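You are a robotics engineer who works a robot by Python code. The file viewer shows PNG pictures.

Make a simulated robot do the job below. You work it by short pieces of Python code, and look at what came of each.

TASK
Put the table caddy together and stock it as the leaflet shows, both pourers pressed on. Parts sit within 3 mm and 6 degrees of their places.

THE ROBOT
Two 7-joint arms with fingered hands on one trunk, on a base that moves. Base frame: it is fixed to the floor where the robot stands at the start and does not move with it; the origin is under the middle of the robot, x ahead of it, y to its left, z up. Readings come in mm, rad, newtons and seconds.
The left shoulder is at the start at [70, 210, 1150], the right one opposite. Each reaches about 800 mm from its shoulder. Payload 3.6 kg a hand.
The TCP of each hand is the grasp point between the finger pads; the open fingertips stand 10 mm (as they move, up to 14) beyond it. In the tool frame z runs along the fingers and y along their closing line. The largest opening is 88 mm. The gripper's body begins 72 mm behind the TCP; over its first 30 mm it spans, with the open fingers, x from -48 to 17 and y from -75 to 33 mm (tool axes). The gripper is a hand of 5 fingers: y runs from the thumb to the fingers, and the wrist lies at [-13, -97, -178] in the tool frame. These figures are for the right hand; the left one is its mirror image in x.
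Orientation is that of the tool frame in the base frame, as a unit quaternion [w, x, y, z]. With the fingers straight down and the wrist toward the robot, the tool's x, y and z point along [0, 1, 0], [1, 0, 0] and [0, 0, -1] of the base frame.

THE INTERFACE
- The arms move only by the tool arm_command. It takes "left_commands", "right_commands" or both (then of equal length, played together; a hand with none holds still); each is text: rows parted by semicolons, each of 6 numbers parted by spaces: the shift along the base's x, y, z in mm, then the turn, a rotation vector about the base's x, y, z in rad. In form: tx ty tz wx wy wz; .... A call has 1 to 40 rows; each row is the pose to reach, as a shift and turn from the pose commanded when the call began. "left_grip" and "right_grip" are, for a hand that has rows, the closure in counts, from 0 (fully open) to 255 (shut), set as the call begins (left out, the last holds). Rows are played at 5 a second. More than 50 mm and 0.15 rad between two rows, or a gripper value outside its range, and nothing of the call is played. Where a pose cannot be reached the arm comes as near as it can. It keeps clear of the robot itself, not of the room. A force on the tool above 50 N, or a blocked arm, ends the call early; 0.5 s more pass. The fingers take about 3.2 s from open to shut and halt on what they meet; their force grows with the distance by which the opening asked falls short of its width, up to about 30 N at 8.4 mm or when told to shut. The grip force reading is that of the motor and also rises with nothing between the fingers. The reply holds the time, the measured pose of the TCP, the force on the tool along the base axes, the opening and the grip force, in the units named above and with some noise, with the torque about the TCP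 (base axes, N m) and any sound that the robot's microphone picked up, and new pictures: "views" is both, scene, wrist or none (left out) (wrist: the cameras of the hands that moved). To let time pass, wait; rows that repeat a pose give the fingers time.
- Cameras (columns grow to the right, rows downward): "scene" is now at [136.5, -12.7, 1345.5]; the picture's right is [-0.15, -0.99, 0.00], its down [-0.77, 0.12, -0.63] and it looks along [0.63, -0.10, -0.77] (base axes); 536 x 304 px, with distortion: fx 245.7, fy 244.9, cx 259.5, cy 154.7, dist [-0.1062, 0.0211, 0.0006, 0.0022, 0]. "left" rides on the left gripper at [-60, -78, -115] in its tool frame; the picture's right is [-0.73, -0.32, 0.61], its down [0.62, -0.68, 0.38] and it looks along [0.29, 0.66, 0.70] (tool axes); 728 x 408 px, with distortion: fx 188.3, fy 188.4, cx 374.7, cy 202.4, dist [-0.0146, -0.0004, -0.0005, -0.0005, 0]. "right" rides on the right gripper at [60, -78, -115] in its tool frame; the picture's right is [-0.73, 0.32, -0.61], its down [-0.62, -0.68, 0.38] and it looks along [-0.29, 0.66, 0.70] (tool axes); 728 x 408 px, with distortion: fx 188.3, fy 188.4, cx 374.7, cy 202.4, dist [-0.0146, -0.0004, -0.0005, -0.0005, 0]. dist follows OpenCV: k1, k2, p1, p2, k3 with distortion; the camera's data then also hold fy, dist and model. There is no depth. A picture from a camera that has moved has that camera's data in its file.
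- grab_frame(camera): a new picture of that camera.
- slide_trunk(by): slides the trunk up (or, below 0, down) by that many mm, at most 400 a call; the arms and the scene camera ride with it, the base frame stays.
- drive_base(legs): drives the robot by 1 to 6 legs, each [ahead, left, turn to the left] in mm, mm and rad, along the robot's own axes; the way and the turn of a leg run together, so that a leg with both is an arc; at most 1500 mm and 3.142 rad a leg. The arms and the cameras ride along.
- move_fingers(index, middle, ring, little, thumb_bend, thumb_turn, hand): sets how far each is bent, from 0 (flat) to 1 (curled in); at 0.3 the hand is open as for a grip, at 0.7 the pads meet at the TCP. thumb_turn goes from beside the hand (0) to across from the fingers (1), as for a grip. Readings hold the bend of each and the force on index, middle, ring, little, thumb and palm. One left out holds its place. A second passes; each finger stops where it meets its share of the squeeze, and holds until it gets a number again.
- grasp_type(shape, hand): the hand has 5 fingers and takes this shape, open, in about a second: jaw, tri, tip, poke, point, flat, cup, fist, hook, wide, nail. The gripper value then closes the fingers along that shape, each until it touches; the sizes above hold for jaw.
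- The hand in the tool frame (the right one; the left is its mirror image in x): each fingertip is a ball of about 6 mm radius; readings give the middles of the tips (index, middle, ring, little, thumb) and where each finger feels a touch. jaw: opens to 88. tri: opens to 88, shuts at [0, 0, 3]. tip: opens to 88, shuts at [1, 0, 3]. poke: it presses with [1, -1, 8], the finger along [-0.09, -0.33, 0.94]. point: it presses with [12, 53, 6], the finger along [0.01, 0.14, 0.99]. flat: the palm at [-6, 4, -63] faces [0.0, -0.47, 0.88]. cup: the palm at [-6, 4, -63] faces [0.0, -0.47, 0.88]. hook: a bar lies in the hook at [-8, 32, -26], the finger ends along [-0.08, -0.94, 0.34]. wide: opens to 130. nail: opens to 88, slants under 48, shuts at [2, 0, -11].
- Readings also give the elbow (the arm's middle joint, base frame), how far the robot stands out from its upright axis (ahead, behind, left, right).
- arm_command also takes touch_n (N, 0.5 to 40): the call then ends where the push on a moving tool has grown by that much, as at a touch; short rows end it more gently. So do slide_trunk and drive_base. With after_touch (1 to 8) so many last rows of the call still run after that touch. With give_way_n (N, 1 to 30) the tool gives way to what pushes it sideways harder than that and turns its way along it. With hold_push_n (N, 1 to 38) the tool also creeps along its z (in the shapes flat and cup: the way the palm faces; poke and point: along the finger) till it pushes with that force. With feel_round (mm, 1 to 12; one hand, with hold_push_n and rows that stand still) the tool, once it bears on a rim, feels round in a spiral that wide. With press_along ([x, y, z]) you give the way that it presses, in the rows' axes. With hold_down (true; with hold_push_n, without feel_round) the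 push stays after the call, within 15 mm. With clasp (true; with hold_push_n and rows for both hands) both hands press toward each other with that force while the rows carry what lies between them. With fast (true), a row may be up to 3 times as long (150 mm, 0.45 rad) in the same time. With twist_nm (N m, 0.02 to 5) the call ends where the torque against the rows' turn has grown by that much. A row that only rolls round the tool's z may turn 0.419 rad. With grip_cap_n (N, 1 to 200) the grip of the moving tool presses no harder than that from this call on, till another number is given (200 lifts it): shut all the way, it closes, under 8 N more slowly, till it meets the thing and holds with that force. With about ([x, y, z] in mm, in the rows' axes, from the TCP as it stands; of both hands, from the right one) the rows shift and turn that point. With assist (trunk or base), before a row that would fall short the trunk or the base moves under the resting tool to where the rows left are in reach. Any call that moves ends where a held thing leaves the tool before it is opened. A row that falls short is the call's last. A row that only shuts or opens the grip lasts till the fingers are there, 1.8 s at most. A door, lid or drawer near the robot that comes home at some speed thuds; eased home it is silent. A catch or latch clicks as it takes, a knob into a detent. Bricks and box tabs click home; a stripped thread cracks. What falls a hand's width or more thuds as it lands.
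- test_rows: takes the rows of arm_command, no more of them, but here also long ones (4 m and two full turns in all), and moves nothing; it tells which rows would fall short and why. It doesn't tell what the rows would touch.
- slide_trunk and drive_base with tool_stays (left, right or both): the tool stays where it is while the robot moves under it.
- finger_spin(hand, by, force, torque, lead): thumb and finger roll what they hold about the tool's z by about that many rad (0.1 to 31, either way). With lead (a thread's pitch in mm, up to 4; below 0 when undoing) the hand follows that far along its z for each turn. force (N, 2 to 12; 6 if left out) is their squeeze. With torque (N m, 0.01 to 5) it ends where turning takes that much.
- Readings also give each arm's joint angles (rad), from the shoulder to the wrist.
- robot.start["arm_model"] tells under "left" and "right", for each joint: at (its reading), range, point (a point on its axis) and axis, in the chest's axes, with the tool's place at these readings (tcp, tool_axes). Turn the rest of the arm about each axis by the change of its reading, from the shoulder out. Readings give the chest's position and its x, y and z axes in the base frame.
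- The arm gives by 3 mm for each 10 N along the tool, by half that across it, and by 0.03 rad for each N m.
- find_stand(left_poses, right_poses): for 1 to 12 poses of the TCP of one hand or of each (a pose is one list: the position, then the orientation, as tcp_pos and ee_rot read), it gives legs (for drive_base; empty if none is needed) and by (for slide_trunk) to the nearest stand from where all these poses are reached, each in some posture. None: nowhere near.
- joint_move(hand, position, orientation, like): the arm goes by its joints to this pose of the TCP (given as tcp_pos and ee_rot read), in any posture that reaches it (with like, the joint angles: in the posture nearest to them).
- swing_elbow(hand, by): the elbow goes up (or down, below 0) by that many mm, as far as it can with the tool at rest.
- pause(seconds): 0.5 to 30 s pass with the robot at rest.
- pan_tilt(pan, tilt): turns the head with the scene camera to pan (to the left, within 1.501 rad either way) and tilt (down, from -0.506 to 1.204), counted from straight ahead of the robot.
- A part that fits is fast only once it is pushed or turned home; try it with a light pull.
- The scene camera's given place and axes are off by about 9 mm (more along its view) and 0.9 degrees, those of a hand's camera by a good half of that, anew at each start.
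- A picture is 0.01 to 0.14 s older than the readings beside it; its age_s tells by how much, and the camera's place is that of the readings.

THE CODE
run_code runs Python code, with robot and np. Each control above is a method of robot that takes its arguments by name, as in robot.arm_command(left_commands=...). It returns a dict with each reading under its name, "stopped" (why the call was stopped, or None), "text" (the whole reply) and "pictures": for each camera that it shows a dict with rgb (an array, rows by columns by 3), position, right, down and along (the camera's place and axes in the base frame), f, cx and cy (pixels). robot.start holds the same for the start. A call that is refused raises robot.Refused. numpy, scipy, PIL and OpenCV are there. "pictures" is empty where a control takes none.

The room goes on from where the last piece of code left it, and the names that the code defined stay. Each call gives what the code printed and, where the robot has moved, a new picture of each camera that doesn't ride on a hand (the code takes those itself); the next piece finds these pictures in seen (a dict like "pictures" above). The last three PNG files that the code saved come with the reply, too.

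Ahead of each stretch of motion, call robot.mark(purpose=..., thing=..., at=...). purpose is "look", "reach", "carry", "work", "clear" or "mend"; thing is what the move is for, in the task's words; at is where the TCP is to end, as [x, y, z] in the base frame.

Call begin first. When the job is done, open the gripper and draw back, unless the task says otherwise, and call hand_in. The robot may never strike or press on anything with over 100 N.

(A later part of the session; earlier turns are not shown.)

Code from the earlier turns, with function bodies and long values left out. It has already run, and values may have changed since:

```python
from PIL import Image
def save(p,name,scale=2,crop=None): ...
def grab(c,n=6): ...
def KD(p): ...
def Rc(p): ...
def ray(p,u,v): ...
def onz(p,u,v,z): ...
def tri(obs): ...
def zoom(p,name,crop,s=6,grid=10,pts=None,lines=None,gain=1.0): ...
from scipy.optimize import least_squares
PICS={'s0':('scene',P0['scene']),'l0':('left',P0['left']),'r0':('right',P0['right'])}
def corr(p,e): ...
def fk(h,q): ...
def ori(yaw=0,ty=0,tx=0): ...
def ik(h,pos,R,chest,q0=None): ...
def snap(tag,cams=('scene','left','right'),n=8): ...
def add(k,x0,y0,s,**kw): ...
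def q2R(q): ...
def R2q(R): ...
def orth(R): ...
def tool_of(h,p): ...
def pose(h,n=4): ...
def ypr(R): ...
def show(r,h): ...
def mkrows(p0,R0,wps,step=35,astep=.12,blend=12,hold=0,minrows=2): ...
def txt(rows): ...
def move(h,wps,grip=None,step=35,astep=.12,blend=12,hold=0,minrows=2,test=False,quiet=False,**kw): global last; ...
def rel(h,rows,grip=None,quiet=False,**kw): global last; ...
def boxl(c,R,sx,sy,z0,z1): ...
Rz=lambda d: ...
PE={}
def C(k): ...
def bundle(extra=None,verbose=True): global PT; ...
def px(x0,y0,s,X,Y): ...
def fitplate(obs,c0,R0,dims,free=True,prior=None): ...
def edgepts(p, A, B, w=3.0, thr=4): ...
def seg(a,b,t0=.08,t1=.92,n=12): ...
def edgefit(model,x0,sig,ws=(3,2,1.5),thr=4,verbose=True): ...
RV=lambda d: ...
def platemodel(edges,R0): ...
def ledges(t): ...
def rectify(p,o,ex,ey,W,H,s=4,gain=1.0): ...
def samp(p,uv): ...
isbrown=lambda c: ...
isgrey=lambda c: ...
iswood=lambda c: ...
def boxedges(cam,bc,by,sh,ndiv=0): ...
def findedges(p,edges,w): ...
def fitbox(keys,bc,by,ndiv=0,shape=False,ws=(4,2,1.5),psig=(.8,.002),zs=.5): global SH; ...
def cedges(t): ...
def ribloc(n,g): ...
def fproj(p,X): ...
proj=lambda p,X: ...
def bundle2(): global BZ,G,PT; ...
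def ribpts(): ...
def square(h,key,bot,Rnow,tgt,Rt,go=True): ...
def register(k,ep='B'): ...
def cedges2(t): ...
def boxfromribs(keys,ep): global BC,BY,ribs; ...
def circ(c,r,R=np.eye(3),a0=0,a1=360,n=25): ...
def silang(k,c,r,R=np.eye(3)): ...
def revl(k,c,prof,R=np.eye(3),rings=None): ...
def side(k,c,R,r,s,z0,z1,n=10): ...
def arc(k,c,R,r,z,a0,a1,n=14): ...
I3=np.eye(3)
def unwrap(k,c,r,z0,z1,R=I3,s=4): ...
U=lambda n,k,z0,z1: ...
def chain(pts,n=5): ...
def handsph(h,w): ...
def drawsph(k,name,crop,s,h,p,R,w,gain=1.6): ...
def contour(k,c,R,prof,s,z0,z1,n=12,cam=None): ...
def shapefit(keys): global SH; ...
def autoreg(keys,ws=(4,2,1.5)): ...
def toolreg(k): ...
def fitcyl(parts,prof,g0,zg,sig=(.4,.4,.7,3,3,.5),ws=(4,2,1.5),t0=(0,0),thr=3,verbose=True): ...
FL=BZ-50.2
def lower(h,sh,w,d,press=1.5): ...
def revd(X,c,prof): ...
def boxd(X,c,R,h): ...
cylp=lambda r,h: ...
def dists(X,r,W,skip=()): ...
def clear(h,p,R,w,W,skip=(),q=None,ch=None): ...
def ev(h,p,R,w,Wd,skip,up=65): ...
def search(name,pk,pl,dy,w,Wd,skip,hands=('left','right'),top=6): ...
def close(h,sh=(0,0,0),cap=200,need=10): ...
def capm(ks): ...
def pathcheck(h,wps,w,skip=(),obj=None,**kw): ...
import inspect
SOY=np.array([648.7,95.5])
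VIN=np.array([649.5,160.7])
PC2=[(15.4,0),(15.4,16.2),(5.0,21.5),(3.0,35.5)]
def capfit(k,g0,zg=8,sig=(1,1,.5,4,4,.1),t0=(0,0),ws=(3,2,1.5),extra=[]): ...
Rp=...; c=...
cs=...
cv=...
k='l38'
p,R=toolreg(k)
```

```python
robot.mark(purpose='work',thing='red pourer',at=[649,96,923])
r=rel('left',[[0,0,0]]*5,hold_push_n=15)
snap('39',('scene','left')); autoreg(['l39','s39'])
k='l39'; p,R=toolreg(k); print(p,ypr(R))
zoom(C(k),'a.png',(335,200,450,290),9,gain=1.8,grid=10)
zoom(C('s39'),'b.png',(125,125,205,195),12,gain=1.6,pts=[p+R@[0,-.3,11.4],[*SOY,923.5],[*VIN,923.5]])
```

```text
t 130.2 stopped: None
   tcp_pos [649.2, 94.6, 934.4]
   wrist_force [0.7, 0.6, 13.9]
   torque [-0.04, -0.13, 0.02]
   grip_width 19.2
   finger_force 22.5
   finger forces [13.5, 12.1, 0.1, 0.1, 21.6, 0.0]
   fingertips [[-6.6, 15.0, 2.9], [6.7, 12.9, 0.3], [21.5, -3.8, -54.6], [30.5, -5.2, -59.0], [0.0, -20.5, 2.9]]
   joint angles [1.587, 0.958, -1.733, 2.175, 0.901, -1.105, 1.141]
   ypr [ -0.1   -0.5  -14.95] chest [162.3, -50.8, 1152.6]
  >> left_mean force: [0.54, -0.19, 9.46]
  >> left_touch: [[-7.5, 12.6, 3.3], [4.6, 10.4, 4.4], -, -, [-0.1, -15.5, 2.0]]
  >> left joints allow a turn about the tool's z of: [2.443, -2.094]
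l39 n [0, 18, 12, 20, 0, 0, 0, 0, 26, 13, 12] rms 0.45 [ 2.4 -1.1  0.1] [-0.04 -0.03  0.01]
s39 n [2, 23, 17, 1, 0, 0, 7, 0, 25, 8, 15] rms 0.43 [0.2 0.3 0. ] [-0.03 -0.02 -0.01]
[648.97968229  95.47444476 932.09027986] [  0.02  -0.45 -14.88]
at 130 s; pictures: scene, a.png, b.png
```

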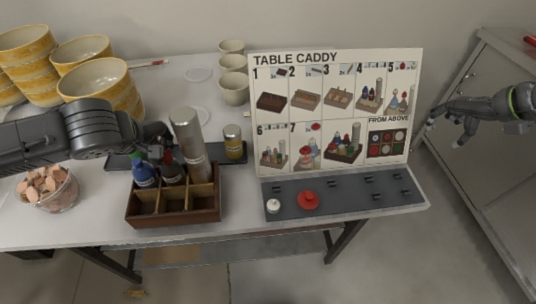

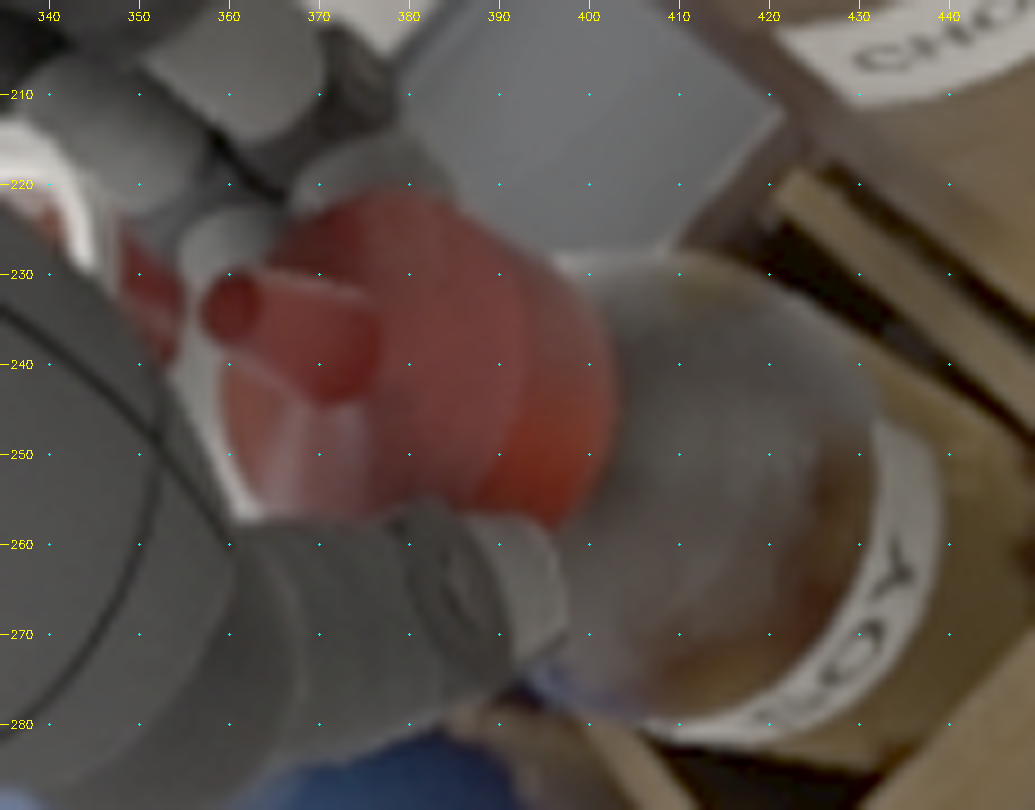

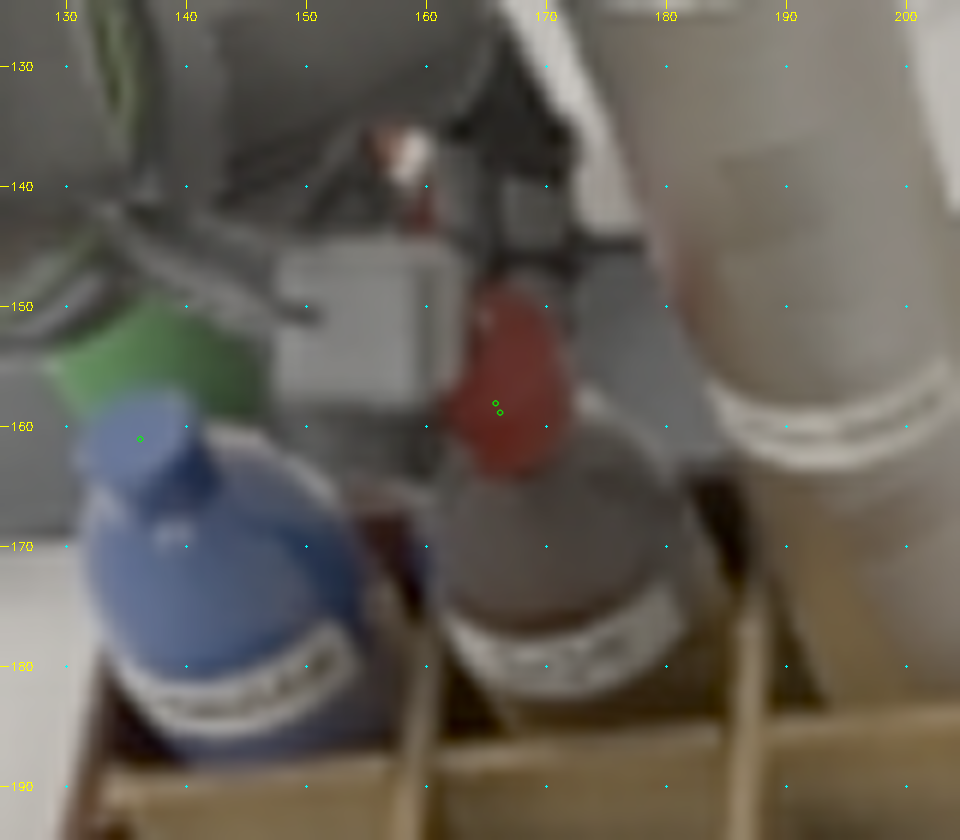

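```python
def redkey(k,nk=None):
    nk=nk or k+'R'; q=dict(PICS[k][1]); a=q['rgb'].astype(float); s=(a[...,0]-(a[...,1]+a[...,2])/2)/(a.sum(-1)/3+20)
    q['rgb']=np.repeat(np.clip(s*330,0,200)[...,None],3,-1).astype(np.uint8); PICS[nk]=(PICS[k][0],q)
    if k in PE: PE[nk]=PE[k]
    return nk
def capfit2(k,tip,g0,t0=(0,0),zs=.6):
    kr=redkey(k); cam=C(k)
    parts=[(kr,'arc',15.3,0,-12,80),(kr,'arc',15.3,16.2,90,140),(k,'arc',15.3,16.2,218,258)]
    def m(x):
        R=RV([x[3],x[4],0]); o=[]; c=x[:3]-R@[0,0,8]
        for q in parts:
            d=R.T@(cam['position']-c); a=np.degrees(np.arctan2(d[1],d[0])); cc=c+R@[0,0,q[3]]
            o.append((q[0],(circ(cc,q[2],R,a+q[4],a+q[5],14),circ(cc,q[2],R,a+q[4]+1,a+q[5]+1,14))))
        return o
    return m
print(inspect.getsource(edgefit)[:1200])
def ptsfit(k,sets,tip,g0,zs=.6):
    cam=C(k)
    def f(x):
        R=RV([x[3],x[4],0]); c=x[:3]-R@[0,0,8]; r=[]
        for (rad,z),P in sets:
            uv=proj(cam,circ(c+R@[0,0,z],rad,R,0,360,720)); cen=uv.mean(0)
            for q in P:
                d=np.linalg.norm(uv-q,axis=1); i=d.argmin(); r.append(d[i]*np.sign(np.linalg.norm(q-cen)-np.linalg.norm(uv[i]-cen))/.4)
        r+=list((proj(cam,np.array([c+R@[0,0,35.5]]))[0]-tip)/.25); r.append((x[2]-g0[2])/zs)
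        return np.array(r)
    s=least_squares(f,[*g0,0,0],diff_step=None,x_scale=[1,1,1,3,3]); x=s.x; R=RV([x[3],x[4],0]); print(k,x.round(2),'rms',np.std(s.fun).round(2)); return x[:3]-R@[0,0,8],R
k='l39'; p,R=toolreg(k)
c,Rp=ptsfit(k,[((15.3,16.2),np.array([(359,244),(361,252),(365.5,227.5),(378,220.3),(393.3,237),(389,252)])),((15.3,0),np.array([(403.2,243),(400,254),(398.5,230.3)]))],np.array([360.3,233.8]),p+R@[0,0,2.8])
print(c,R.T@(c-p))
zoom(C(k),'a.png',(335,200,450,290),9,gain=1.8,grid=10,lines=revl(k,c,PC2,Rp,rings=[0,1,3]))
zoom(C(redkey(k)),'b.png',(335,200,450,290),9,grid=10)
```

```text
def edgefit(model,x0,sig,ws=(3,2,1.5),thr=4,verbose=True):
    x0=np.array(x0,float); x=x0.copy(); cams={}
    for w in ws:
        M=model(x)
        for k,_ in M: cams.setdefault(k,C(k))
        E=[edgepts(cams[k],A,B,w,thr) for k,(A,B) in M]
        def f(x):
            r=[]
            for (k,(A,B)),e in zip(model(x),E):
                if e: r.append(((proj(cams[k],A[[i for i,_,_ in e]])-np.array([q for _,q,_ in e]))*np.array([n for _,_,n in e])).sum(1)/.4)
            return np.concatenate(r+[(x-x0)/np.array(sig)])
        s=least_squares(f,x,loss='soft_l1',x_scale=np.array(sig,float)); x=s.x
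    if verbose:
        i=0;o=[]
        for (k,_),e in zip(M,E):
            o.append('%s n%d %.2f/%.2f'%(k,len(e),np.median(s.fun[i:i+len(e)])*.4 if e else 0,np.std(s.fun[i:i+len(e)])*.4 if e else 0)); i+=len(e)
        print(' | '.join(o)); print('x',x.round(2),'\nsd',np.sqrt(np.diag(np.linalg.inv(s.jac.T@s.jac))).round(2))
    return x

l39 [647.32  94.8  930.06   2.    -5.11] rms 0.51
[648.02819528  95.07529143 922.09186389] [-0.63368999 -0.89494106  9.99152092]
at 130 s; pictures: a.png, b.png
```

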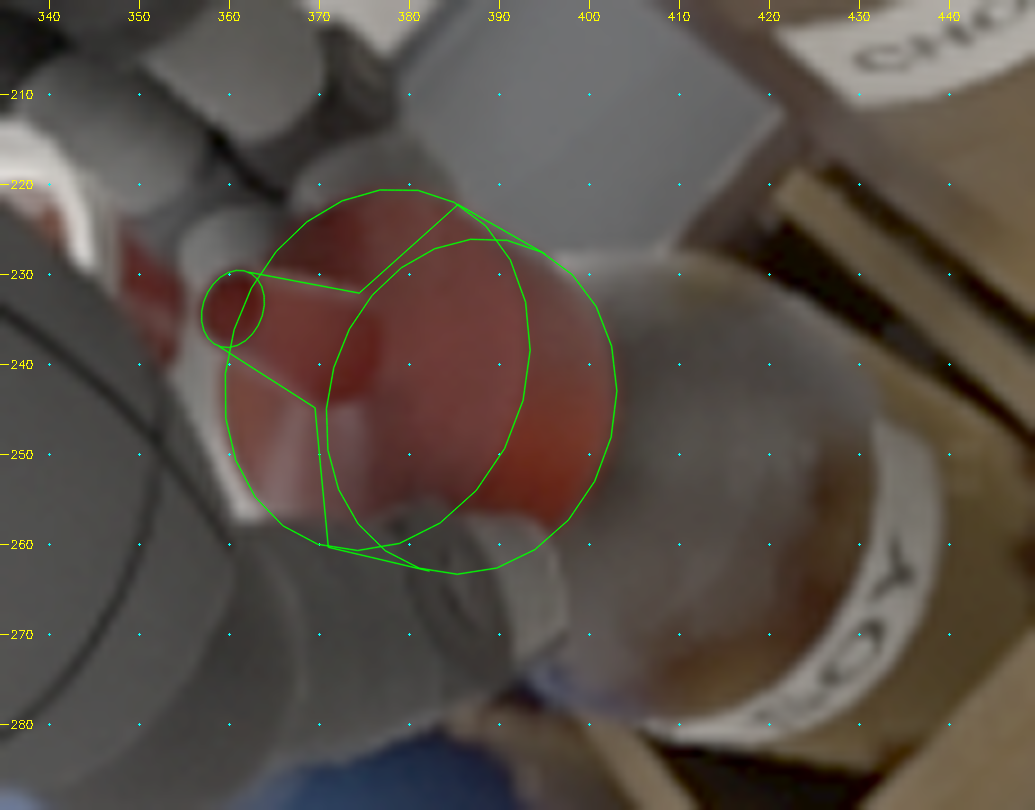

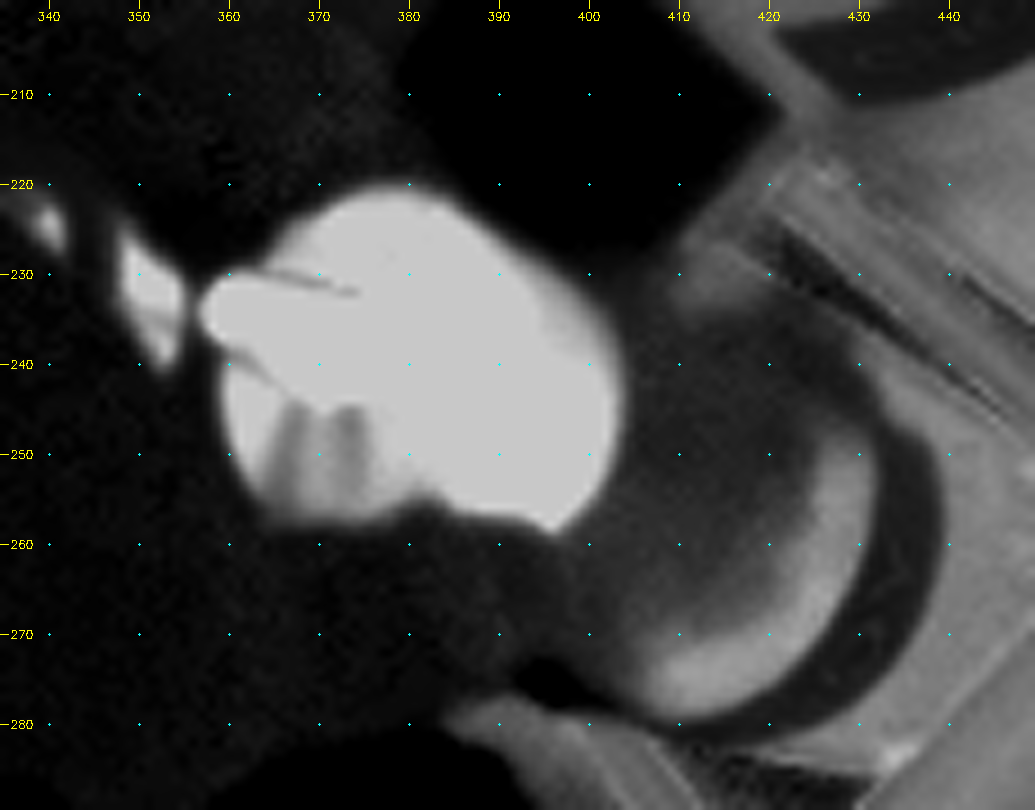

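```python
robot.mark(purpose='mend',thing='red pourer',at=[650,95,936])
r=rel('left',[[0,0,5],[.8,-.1,7.5]])
snap('40',('scene','left')); autoreg(['l40','s40'])
k='l40'; p,R=toolreg(k); print(p,ypr(R))
zoom(C(k),'a.png',(335,200,450,290),9,gain=1.8,grid=5)
zoom(C('l38'),'b.png',(335,200,450,290),9,gain=1.8,grid=5)
```

```text
t 131.2 stopped: None
   tcp_pos [649.2, 94.9, 937.1]
   wrist_force [0.9, 0.5, 1.5]
   torque [0.03, -0.04, 0.03]
   grip_width 18.7
   finger_force 16.3
   finger forces [11.8, 6.5, 0.0, 0.1, 18.8, 0.0]
   fingertips [[-8.1, 14.8, 2.5], [7.3, 13.7, 1.7], [21.5, -3.8, -54.6], [30.5, -5.2, -59.0], [0.6, -19.0, 2.0]]
   joint angles [1.592, 0.958, -1.728, 2.173, 0.92, -1.112, 1.131]
   ypr [ -0.16  -0.02 -14.95] chest [162.1, -51.0, 1152.0]
  >> left_touch: [[-7.6, 12.5, 2.8], [6.9, 11.2, 3.2], -, -, [0.8, -16.8, 1.9]]
  >> left joints allow a turn about the tool's z of: [2.443, -2.094]
l40 n [0, 19, 12, 20, 0, 0, 0, 0, 26, 11, 12] rms 0.44 [2.  0.1 2.2] [-0.06 -0.05  0.02]
s40 n [2, 24, 17, 1, 0, 0, 7, 0, 24, 7, 15] rms 0.43 [0.2 0.3 0. ] [-0.03 -0.02 -0.01]
[649.30701741  95.72382927 933.92038378] [  0.03   0.14 -14.95]
at 131 s; pictures: scene, a.png, b.png
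```

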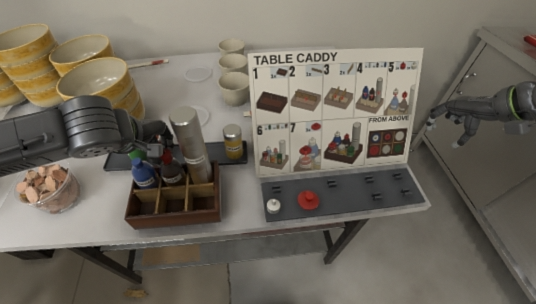

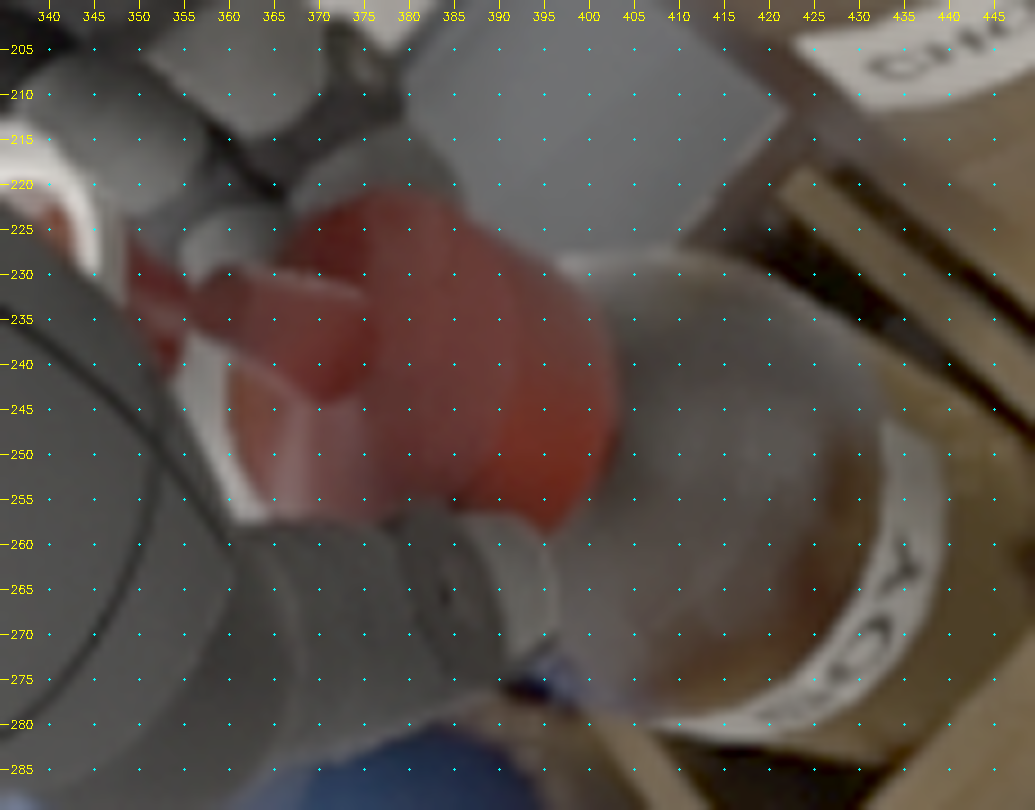

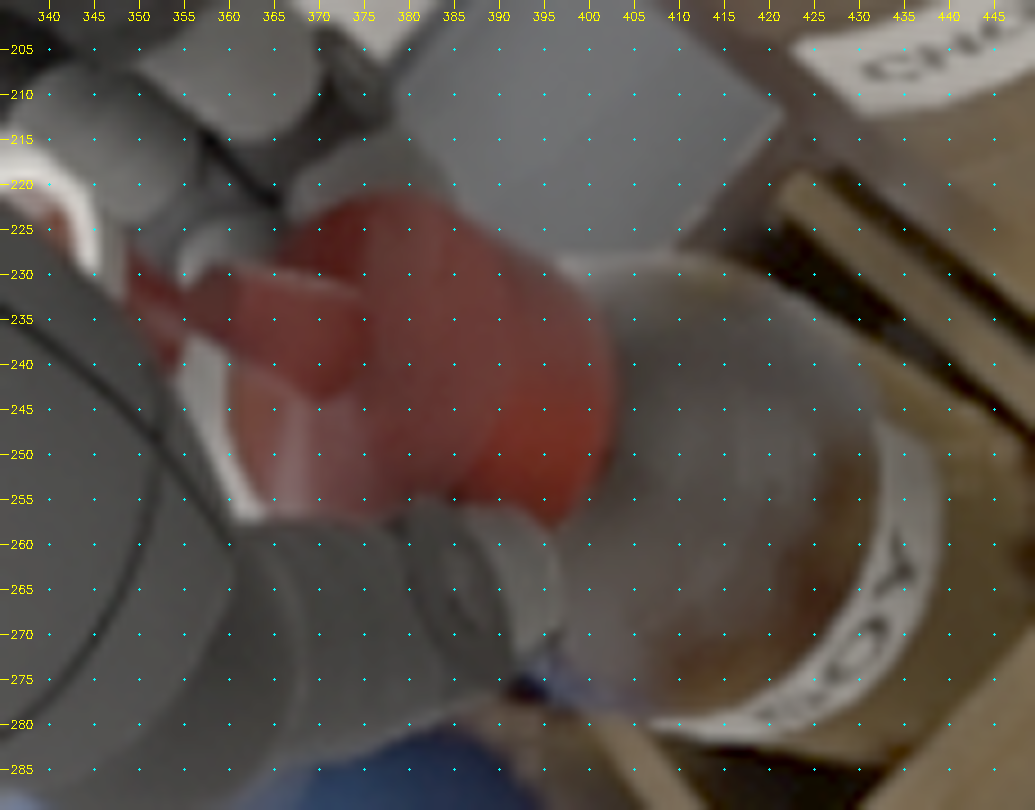

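```python
c,Rp=ptsfit(k,[((15.3,16.2),np.array([(359.7,244),(361.7,252),(365.8,227.8),(378,220.6),(392.3,237),(388,252)])),((15.3,0),np.array([(403.3,243),(399.7,254),(398.5,230.3)]))],np.array([358.8,233.2]),p+R@[0,0,3.0])
print(c,R.T@(c-p))
w=np.radians([-1.3,2.0,0]); bot=R@[0,0,11]; sh=np.array([1.3,-.3,0])-np.cross(w,bot); print(sh)
robot.mark(purpose='mend',thing='red pourer',at=[650,95,923])
r=rel('left',[[*(sh*.6+[0,0,1]),*(w*.6)],[*(sh+[0,0,.5]),*w]]+[[*(sh-[0,0,z]),*w] for z in(1.5,3.5,6,9,12)],touch_n=5)
snap('41',('scene','left')); autoreg(['l41','s41'])
k='l41'; p,R=toolreg(k); print(p,ypr(R))
zoom(C(k),'a.png',(335,200,450,290),9,gain=1.8,grid=5)
```

```text
l40 [647.86  95.14 931.33   0.6   -1.29] rms 0.48
[648.04049884  95.22257906 923.33194798] [-0.81585681 -1.06782612 10.59077046]
[ 1.68397118 -0.05041873 -0.00061122]
t 132.8 stopped: stopped in row 5 (left hand): the force on the tool changed by as much as was asked; the commanded pose now lies on the row's line, as far along as the tool got
   tcp_pos [650.9, 94.9, 935.5]
   wrist_force [0.4, 0.6, 0.9]
   torque [0.01, 0.0, 0.0]
   grip_width 18.4
   finger_force 22.4
   finger forces [13.3, 7.9, 0.0, 0.0, 21.1, 0.0]
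   fingertips [[-8.5, 15.5, 4.0], [8.3, 13.8, 3.7], [21.5, -3.8, -54.6], [30.5, -5.2, -59.0], [0.1, -19.0, 2.2]]
   joint angles [1.592, 0.955, -1.717, 2.143, 0.977, -1.096, 1.1]
   ypr [ -1.52   1.6  -14.97] chest [162.4, -50.8, 1152.0]
  >> left_touch: [[-7.8, 13.3, 4.0], [6.2, 10.1, 3.1], -, -, [-0.1, -14.9, 2.8]]
  >> left joints allow a turn about the tool's z of: [2.269, -2.094]
  >> stopped in row 5 (left hand): the force on the tool changed by as much as was asked; the commanded pose now lies on the row's line, as far along as the tool got
l41 n [0, 19, 12, 19, 0, 0, 0, 0, 28, 13, 12] rms 0.42 [2.4 0.2 1.3] [-0.05 -0.04  0.04]
s41 n [2, 24, 17, 1, 0, 0, 7, 0, 26, 7, 15] rms 0.43 [0.2 0.3 0. ] [-0.03 -0.02 -0.01]
[651.32864238  95.64885884 934.00123644] [ -1.51   1.62 -14.95]
at 133 s; pictures: scene, a.png
```

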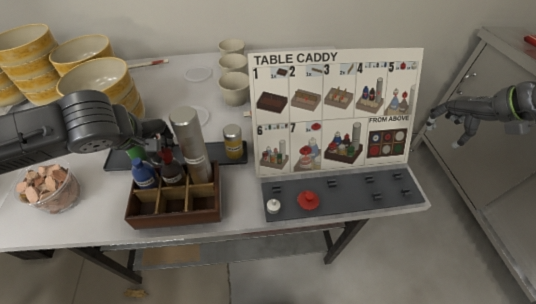

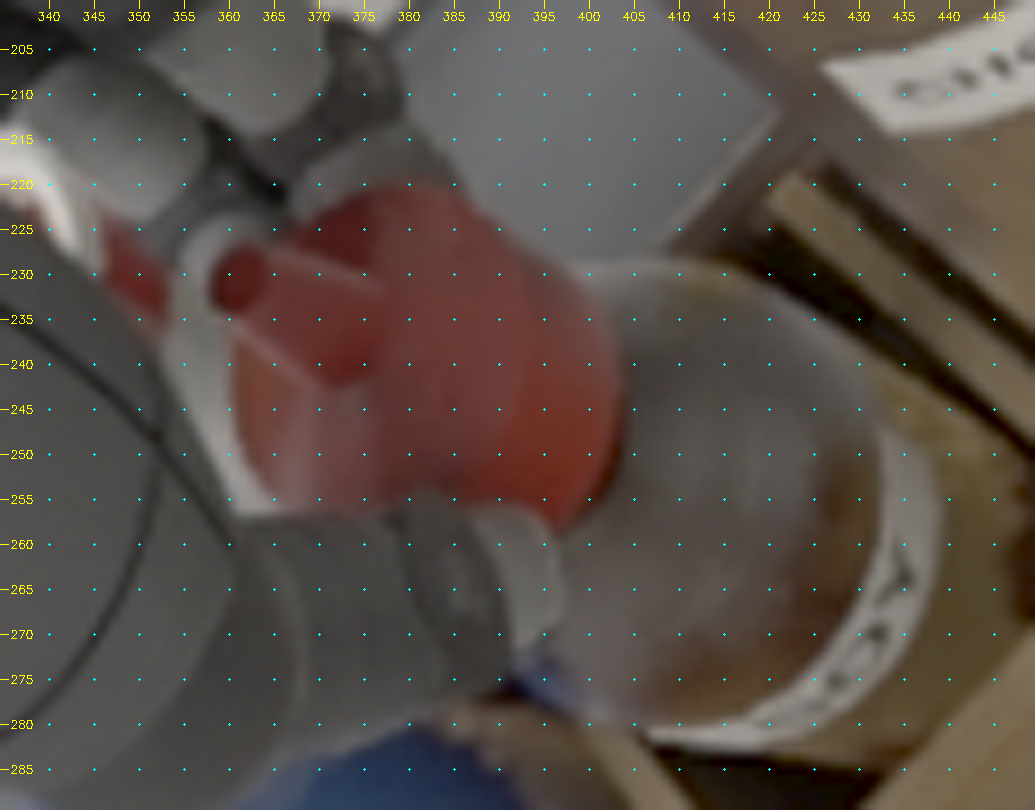

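```python
c,Rp=ptsfit(k,[((15.3,16.2),np.array([(360.3,243),(362.5,252),(367,226.5),(379,219.8),(393.5,237),(389,252)])),((15.3,0),np.array([(403.8,243),(400.5,254),(399.5,230.3)]))],np.array([361.1,230.6]),p+R@[0,0,3.0])
print(c,R.T@(c-p))
PB2=[(24.7,0),(24.7,76),(24.2,84),(22.2,93),(18,101),(10.5,106),(10.5,118)]
ims=[unwrap(kk,[*SOY,FL],25,50,90,s=6) for kk in('l37','l38','l41')]+[unwrap('l37',[*VIN,FL],25,50,90,s=6)]
Image.fromarray(np.vstack(ims)).save('b.png')
print([kk for kk in PICS if kk[0]!='s'][-30:])
```

```text
l41 [649.53  94.28 931.57   3.07   0.7 ] rms 0.74
[649.43217121  94.70878    923.58327598] [-1.12235692 -1.29403065 10.49190407]
['l24', 'r24', 'l25', 'r25', 'l26', 'r26', 'l27', 'r27', 'l28', 'r28', 'l29', 'r29', 'l30', 'r30', 'l31', 'r31', 'l32', 'r32', 'l33', 'r33', 'l34', 'r34', 'l35', 'l36', 'l37', 'l38', 'l39', 'l39R', 'l40', 'l41']
at 133 s; pictures: b.png
```

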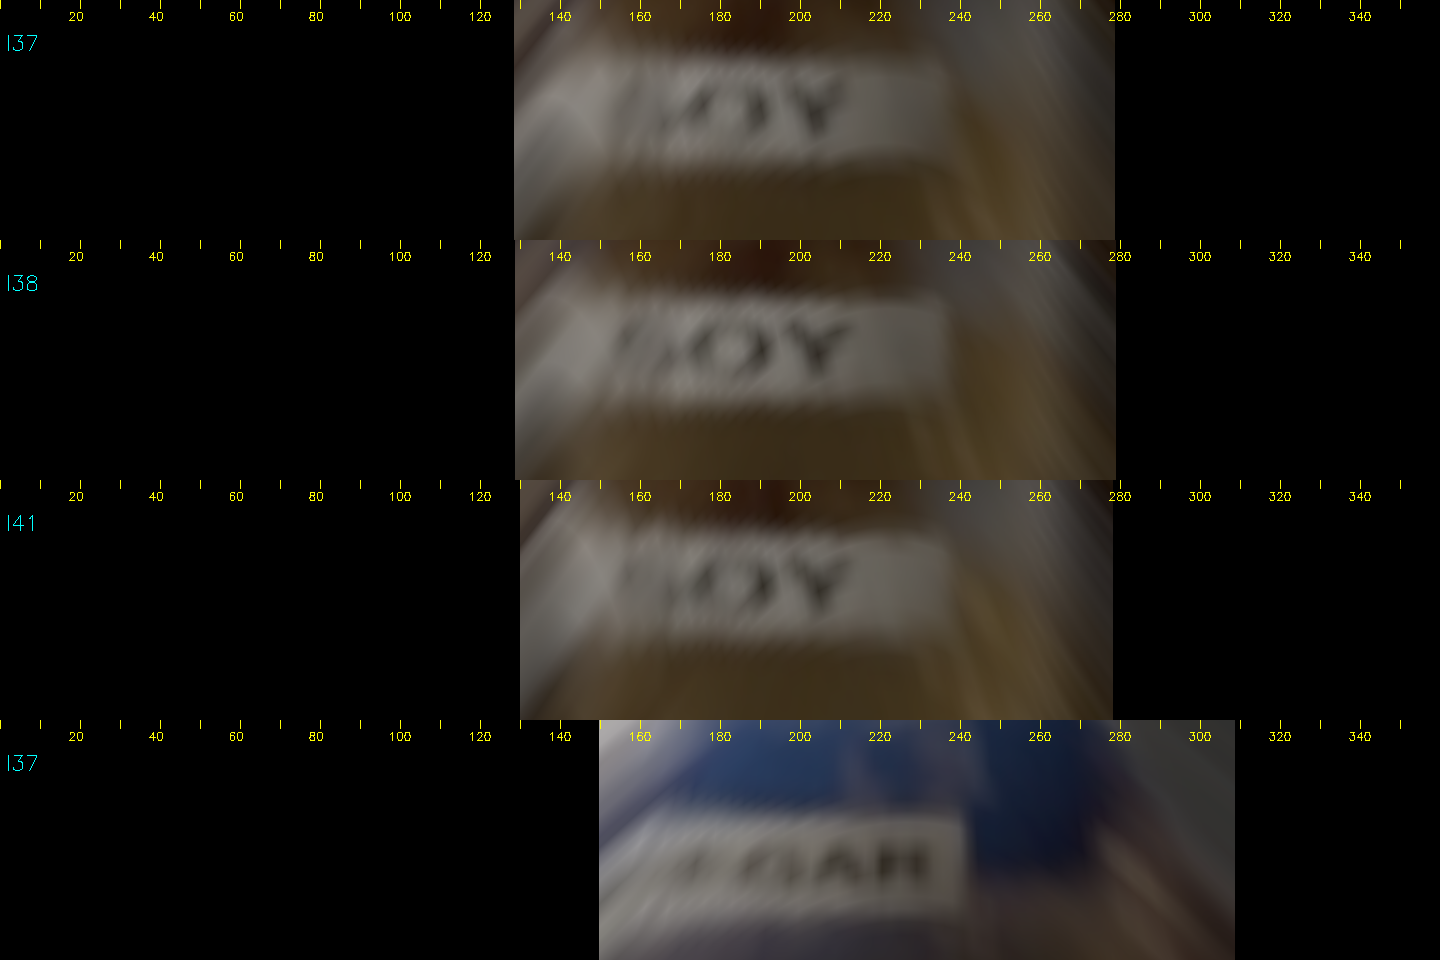

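```python
w=np.radians([-2.2,-.4,0]); bot=R@[0,0,11]; sh=np.array([-.1,1.2,0])-np.cross(w,bot); print(sh)
robot.mark(purpose='mend',thing='red pourer',at=[651,97,923])
r=rel('left',[[*(sh*.6+[0,0,.6]),*(w*.5)],[*(sh+[0,0,.3]),*w]]+[[*(sh-[0,0,z]),*w] for z in(1,2.5,4.5,7,10,13)],touch_n=4)
snap('42',('scene','left')); autoreg(['l42','s42'])
k='l42'; p,R=toolreg(k); print(p,ypr(R))
zoom(C(k),'a.png',(335,200,450,290),9,gain=1.8,grid=5)
```

```text
[-0.1767372   1.62205459 -0.00501489]
t 135.2 stopped: stopped in row 8 (left hand): the force on the tool changed by as much as was asked; the commanded pose now lies on the row's line, as far along as the tool got
   tcp_pos [651.2, 97.7, 926.0]
   wrist_force [-0.1, 0.0, -1.3]
   torque [-0.03, -0.03, 0.0]
   grip_width 18.4
   finger_force 20.3
   finger forces [12.2, 7.6, 0.0, 0.0, 18.9, 0.0]
   fingertips [[-6.6, 15.6, 4.1], [8.3, 13.8, 3.7], [20.7, -2.9, -55.9], [30.5, -5.2, -59.0], [1.6, -18.9, 2.8]]
   joint angles [1.552, 0.979, -1.716, 2.14, 0.944, -1.038, 1.103]
   ypr [ -3.43   0.6  -15.22] chest [162.4, -50.9, 1152.0]
  >> left_touch: [[-6.7, 12.5, 4.2], [5.8, 11.2, 2.7], -, -, [-0.2, -16.5, 3.5]]
  >> left joints allow a turn about the tool's z of: [2.269, -2.094]
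  >> heard: snap
  >> stopped in row 8 (left hand): the force on the tool changed by as much as was asked; the commanded pose now lies on the row's line, as far along as the tool got
l42 n [0, 17, 11, 19, 0, 0, 0, 0, 26, 11, 13] rms 0.48 [1.7 0.8 2.3] [-0.05 -0.04 -0.03]
s42 n [2, 24, 17, 1, 0, 0, 7, 0, 27, 7, 15] rms 0.42 [0.1 0.4 0.1] [-0.03 -0.02 -0.  ]
[652.37761683  97.9492834  922.74489983] [ -3.49   0.88 -15.05]
at 135 s; pictures: scene, a.png
```

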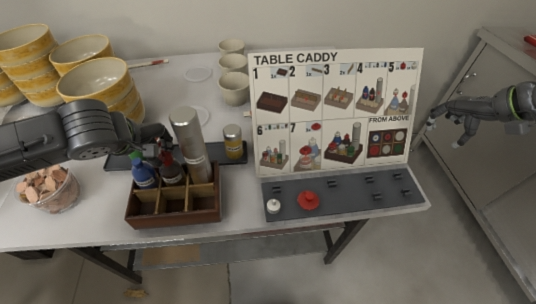

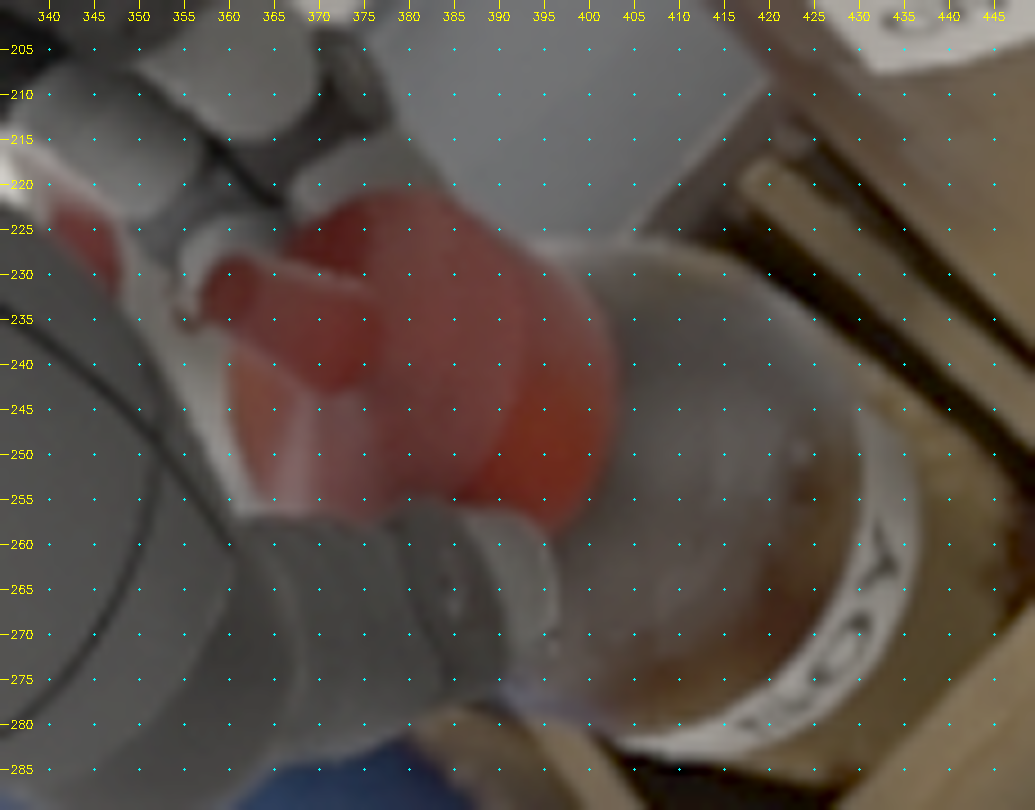

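```python
robot.mark(purpose='work',thing='red pourer',at=[651,97,922])
r=rel('left',[[-.7,-.3,0]]*6,hold_push_n=18)
snap('43',('scene','left')); autoreg(['l43','s43'])
k='l43'; p,R=toolreg(k); print(p,ypr(R))
zoom(C(k),'a.png',(335,200,450,290),9,gain=1.8,grid=5)
zoom(C('s43'),'b.png',(125,125,205,195),12,gain=1.6,pts=[[*SOY,912],[*VIN,923.5]])
```

```text
t 136.6 stopped: None
   tcp_pos [650.0, 96.7, 923.0]
   wrist_force [1.7, 3.0, 17.4]
   torque [0.01, -0.02, -0.04]
   grip_width 19.7
   finger_force 22.0
   finger forces [15.2, 11.2, 0.0, 0.0, 23.1, 0.0]
   fingertips [[-4.8, 16.2, 2.8], [8.1, 14.1, 2.4], [20.7, -2.9, -55.9], [30.5, -5.2, -59.0], [0.1, -18.9, 1.9]]
   joint angles [1.539, 0.977, -1.716, 2.138, 0.927, -1.031, 1.11]
   ypr [ -3.64   0.33 -15.22] chest [160.9, -51.1, 1151.5]
  >> left_mean force: [2.14, 2.29, 15.3]
  >> left_touch: [[-4.3, 13.4, 2.9], [7.2, 11.1, 3.0], -, -, [-0.2, -15.1, 1.6]]
  >> left joints allow a turn about the tool's z of: [2.269, -2.094]
l43 n [0, 17, 11, 19, 0, 0, 0, 0, 28, 12, 13] rms 0.48 [ 1.2 -0.6  0.9] [-0.02 -0.04 -0.05]
s43 n [2, 24, 17, 1, 0, 0, 7, 0, 26, 7, 13] rms 0.42 [0.1 0.4 0.1] [-0.03 -0.02 -0.  ]
[651.4948479   97.13756911 920.24501179] [ -3.58   0.4  -15.09]
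at 137 s; pictures: scene, a.png, b.png
```

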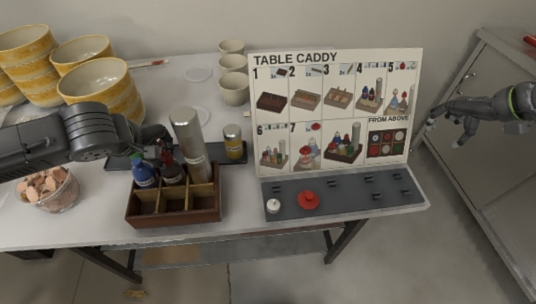

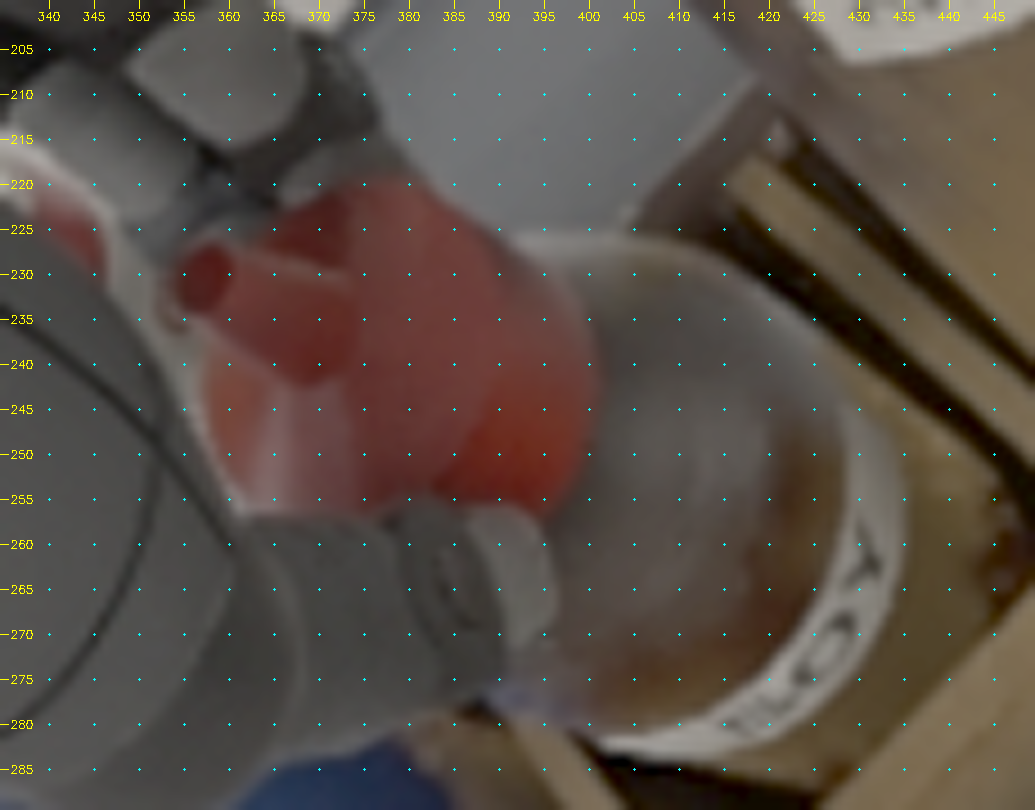

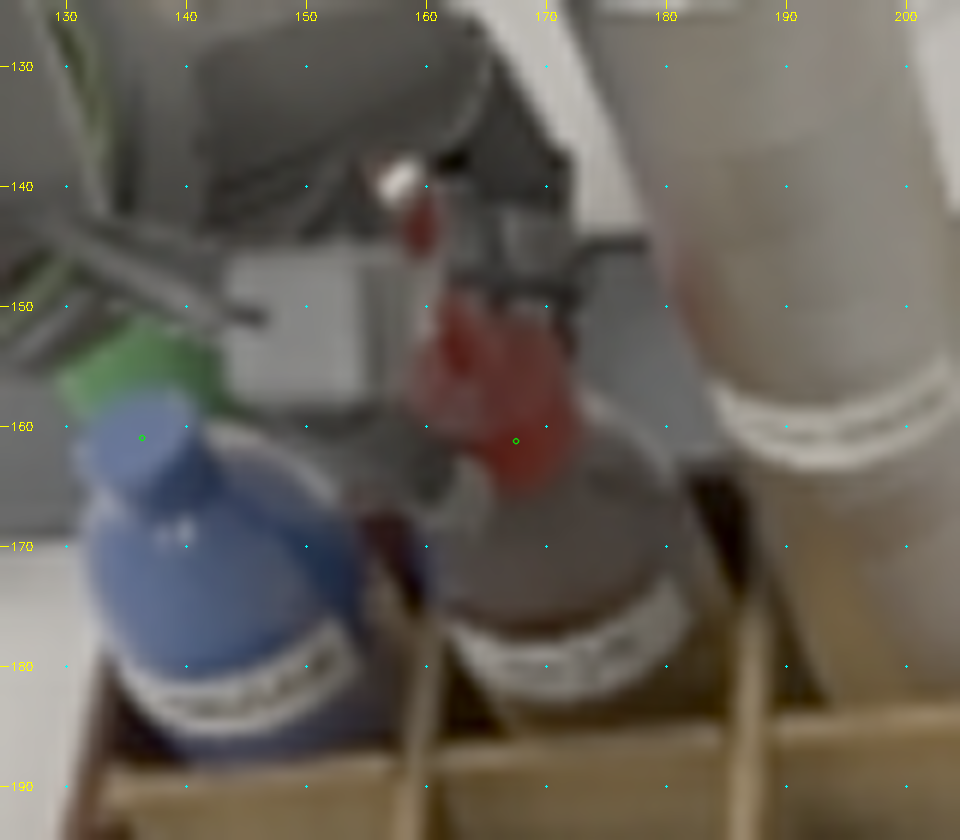

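```python
robot.mark(purpose='work',thing='red pourer',at=[651,97,923])
r=rel('left',[[.2,.3,5],[.3,.5,8],[.3,.5,8],[.3,.5,8]])
snap('44',('scene','left')); autoreg(['l44','s44'])
k='l44'; p,R=toolreg(k); print(p,ypr(R))
zoom(C(k),'a.png',(335,200,450,290),9,gain=1.8,grid=5)
save(PICS[k][1],'b.png',2)
```

```text
t 137.7 stopped: None
   tcp_pos [652.0, 97.0, 924.2]
   wrist_force [-0.3, 0.6, 3.4]
   torque [0.01, 0.0, -0.01]
   grip_width 18.8
   finger_force 21.7
   finger forces [14.0, 9.3, 0.0, 0.0, 21.5, 0.0]
   fingertips [[-4.8, 16.2, 2.8], [7.8, 13.6, 2.8], [20.7, -2.9, -55.9], [30.5, -5.2, -59.0], [0.2, -18.8, 2.6]]
   joint angles [1.543, 0.979, -1.71, 2.14, 0.939, -1.04, 1.105]
   ypr [ -3.68   0.66 -15.07] chest [161.6, -51.3, 1152.9]
  >> left_mean force: [-0.19, 0.99, 3.45]
  >> left_touch: [[-4.9, 12.8, 3.2], [6.8, 11.0, 3.3], -, -, [0.3, -16.1, 1.7]]
  >> left joints allow a turn about the tool's z of: [2.269, -2.094]
l44 n [0, 17, 11, 19, 0, 0, 0, 0, 27, 11, 12] rms 0.47 [2.1 0.6 1.1] [-0.05 -0.02 -0.01]
s44 n [2, 24, 17, 1, 0, 0, 7, 0, 25, 6, 14] rms 0.43 [0.1 0.4 0. ] [-0.03 -0.02 -0.  ]
[651.44418351  97.27509809 921.83811659] [ -3.51   0.77 -15.05]
at 138 s; pictures: scene, a.png, b.png
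```

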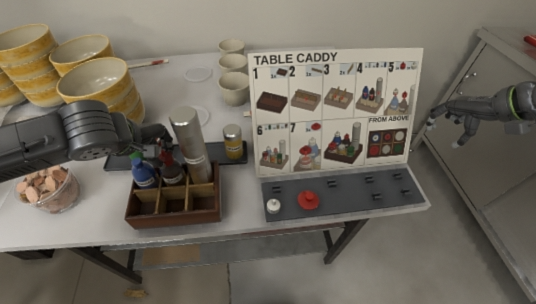

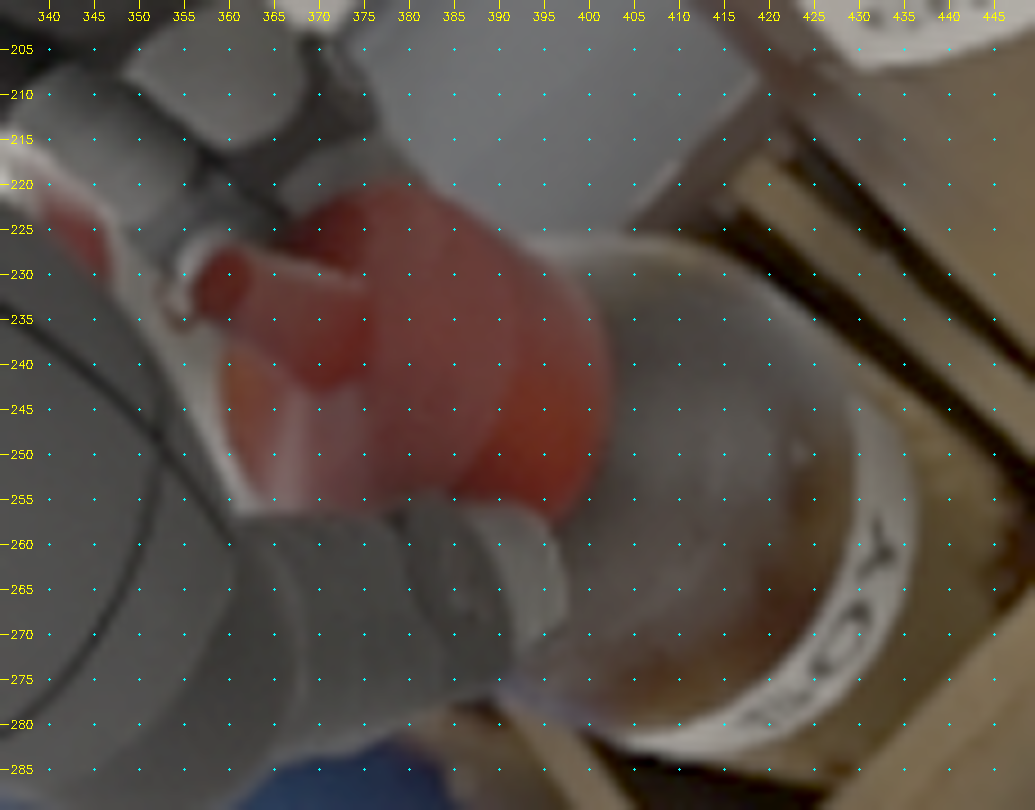

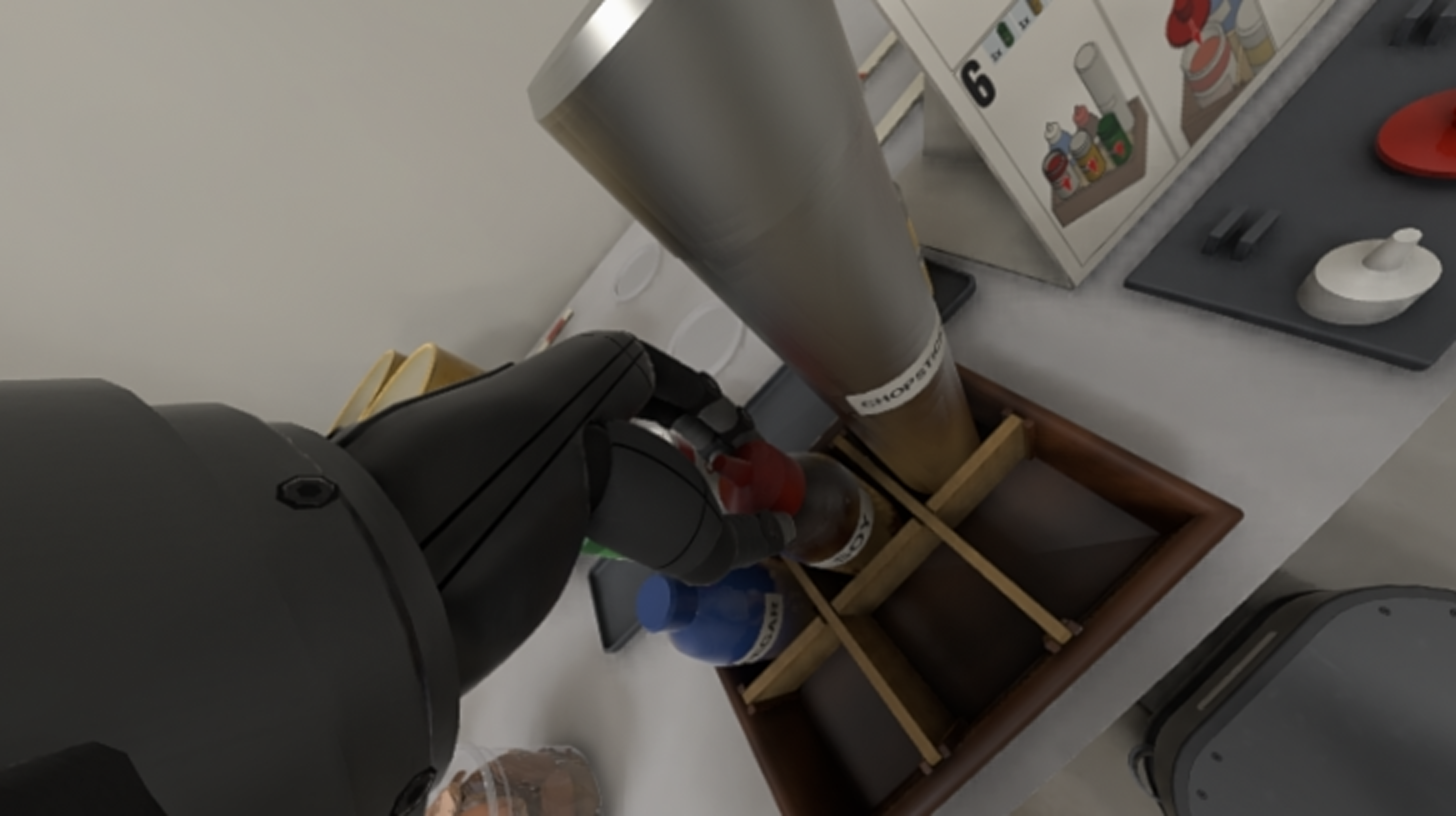

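```python
r=rel('left',[[-.1,.1,3]]*3)
snap('45',('scene','left')); autoreg(['l45','s45'])
k='l45'; p,R=toolreg(k); print(p,ypr(R))
zoom(C(k),'a.png',(335,200,450,290),9,gain=1.8,grid=5)
zoom(C(k),'b.png',(305,265,405,345),10,gain=1.6,grid=5,lines=revl(k,[*VIN,FL],[(10.5,106),(10.5,118)]))
```

```text
t 138.9 stopped: None
   tcp_pos [651.3, 97.7, 925.0]
   wrist_force [0.1, -0.1, -2.9]
   torque [-0.01, -0.02, 0.03]
   grip_width 17.3
   finger_force 21.8
   finger forces [12.5, 7.6, 0.0, 0.1, 19.7, 0.1]
   fingertips [[-9.4, 15.4, 3.8], [7.8, 13.6, 2.8], [20.7, -2.9, -55.9], [30.5, -5.2, -59.0], [3.1, -17.8, 2.1]]
   joint angles [1.546, 0.979, -1.709, 2.145, 0.942, -1.045, 1.105]
   ypr [ -3.47   0.93 -15.14] chest [162.7, -50.3, 1151.8]
  >> left_mean force: [-0.15, -0.24, -2.45]
  >> left_touch: [[-7.8, 13.4, 2.4], [6.3, 12.3, 2.8], -, -, [2.1, -13.8, 1.8]]
  >> left joints allow a turn about the tool's z of: [2.269, -2.094]
l45 n [0, 17, 11, 19, 0, 0, 0, 0, 28, 12, 13] rms 0.47 [1.3 0.2 1.9] [-0.02 -0.02 -0.01]
s45 n [2, 24, 17, 1, 0, 0, 7, 0, 26, 7, 14] rms 0.43 [0.1 0.3 0.1] [-0.03 -0.03 -0.  ]
[651.24861904  97.07471845 923.28960372] [ -3.47   0.83 -14.99]
at 139 s; pictures: scene, a.png, b.png
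```

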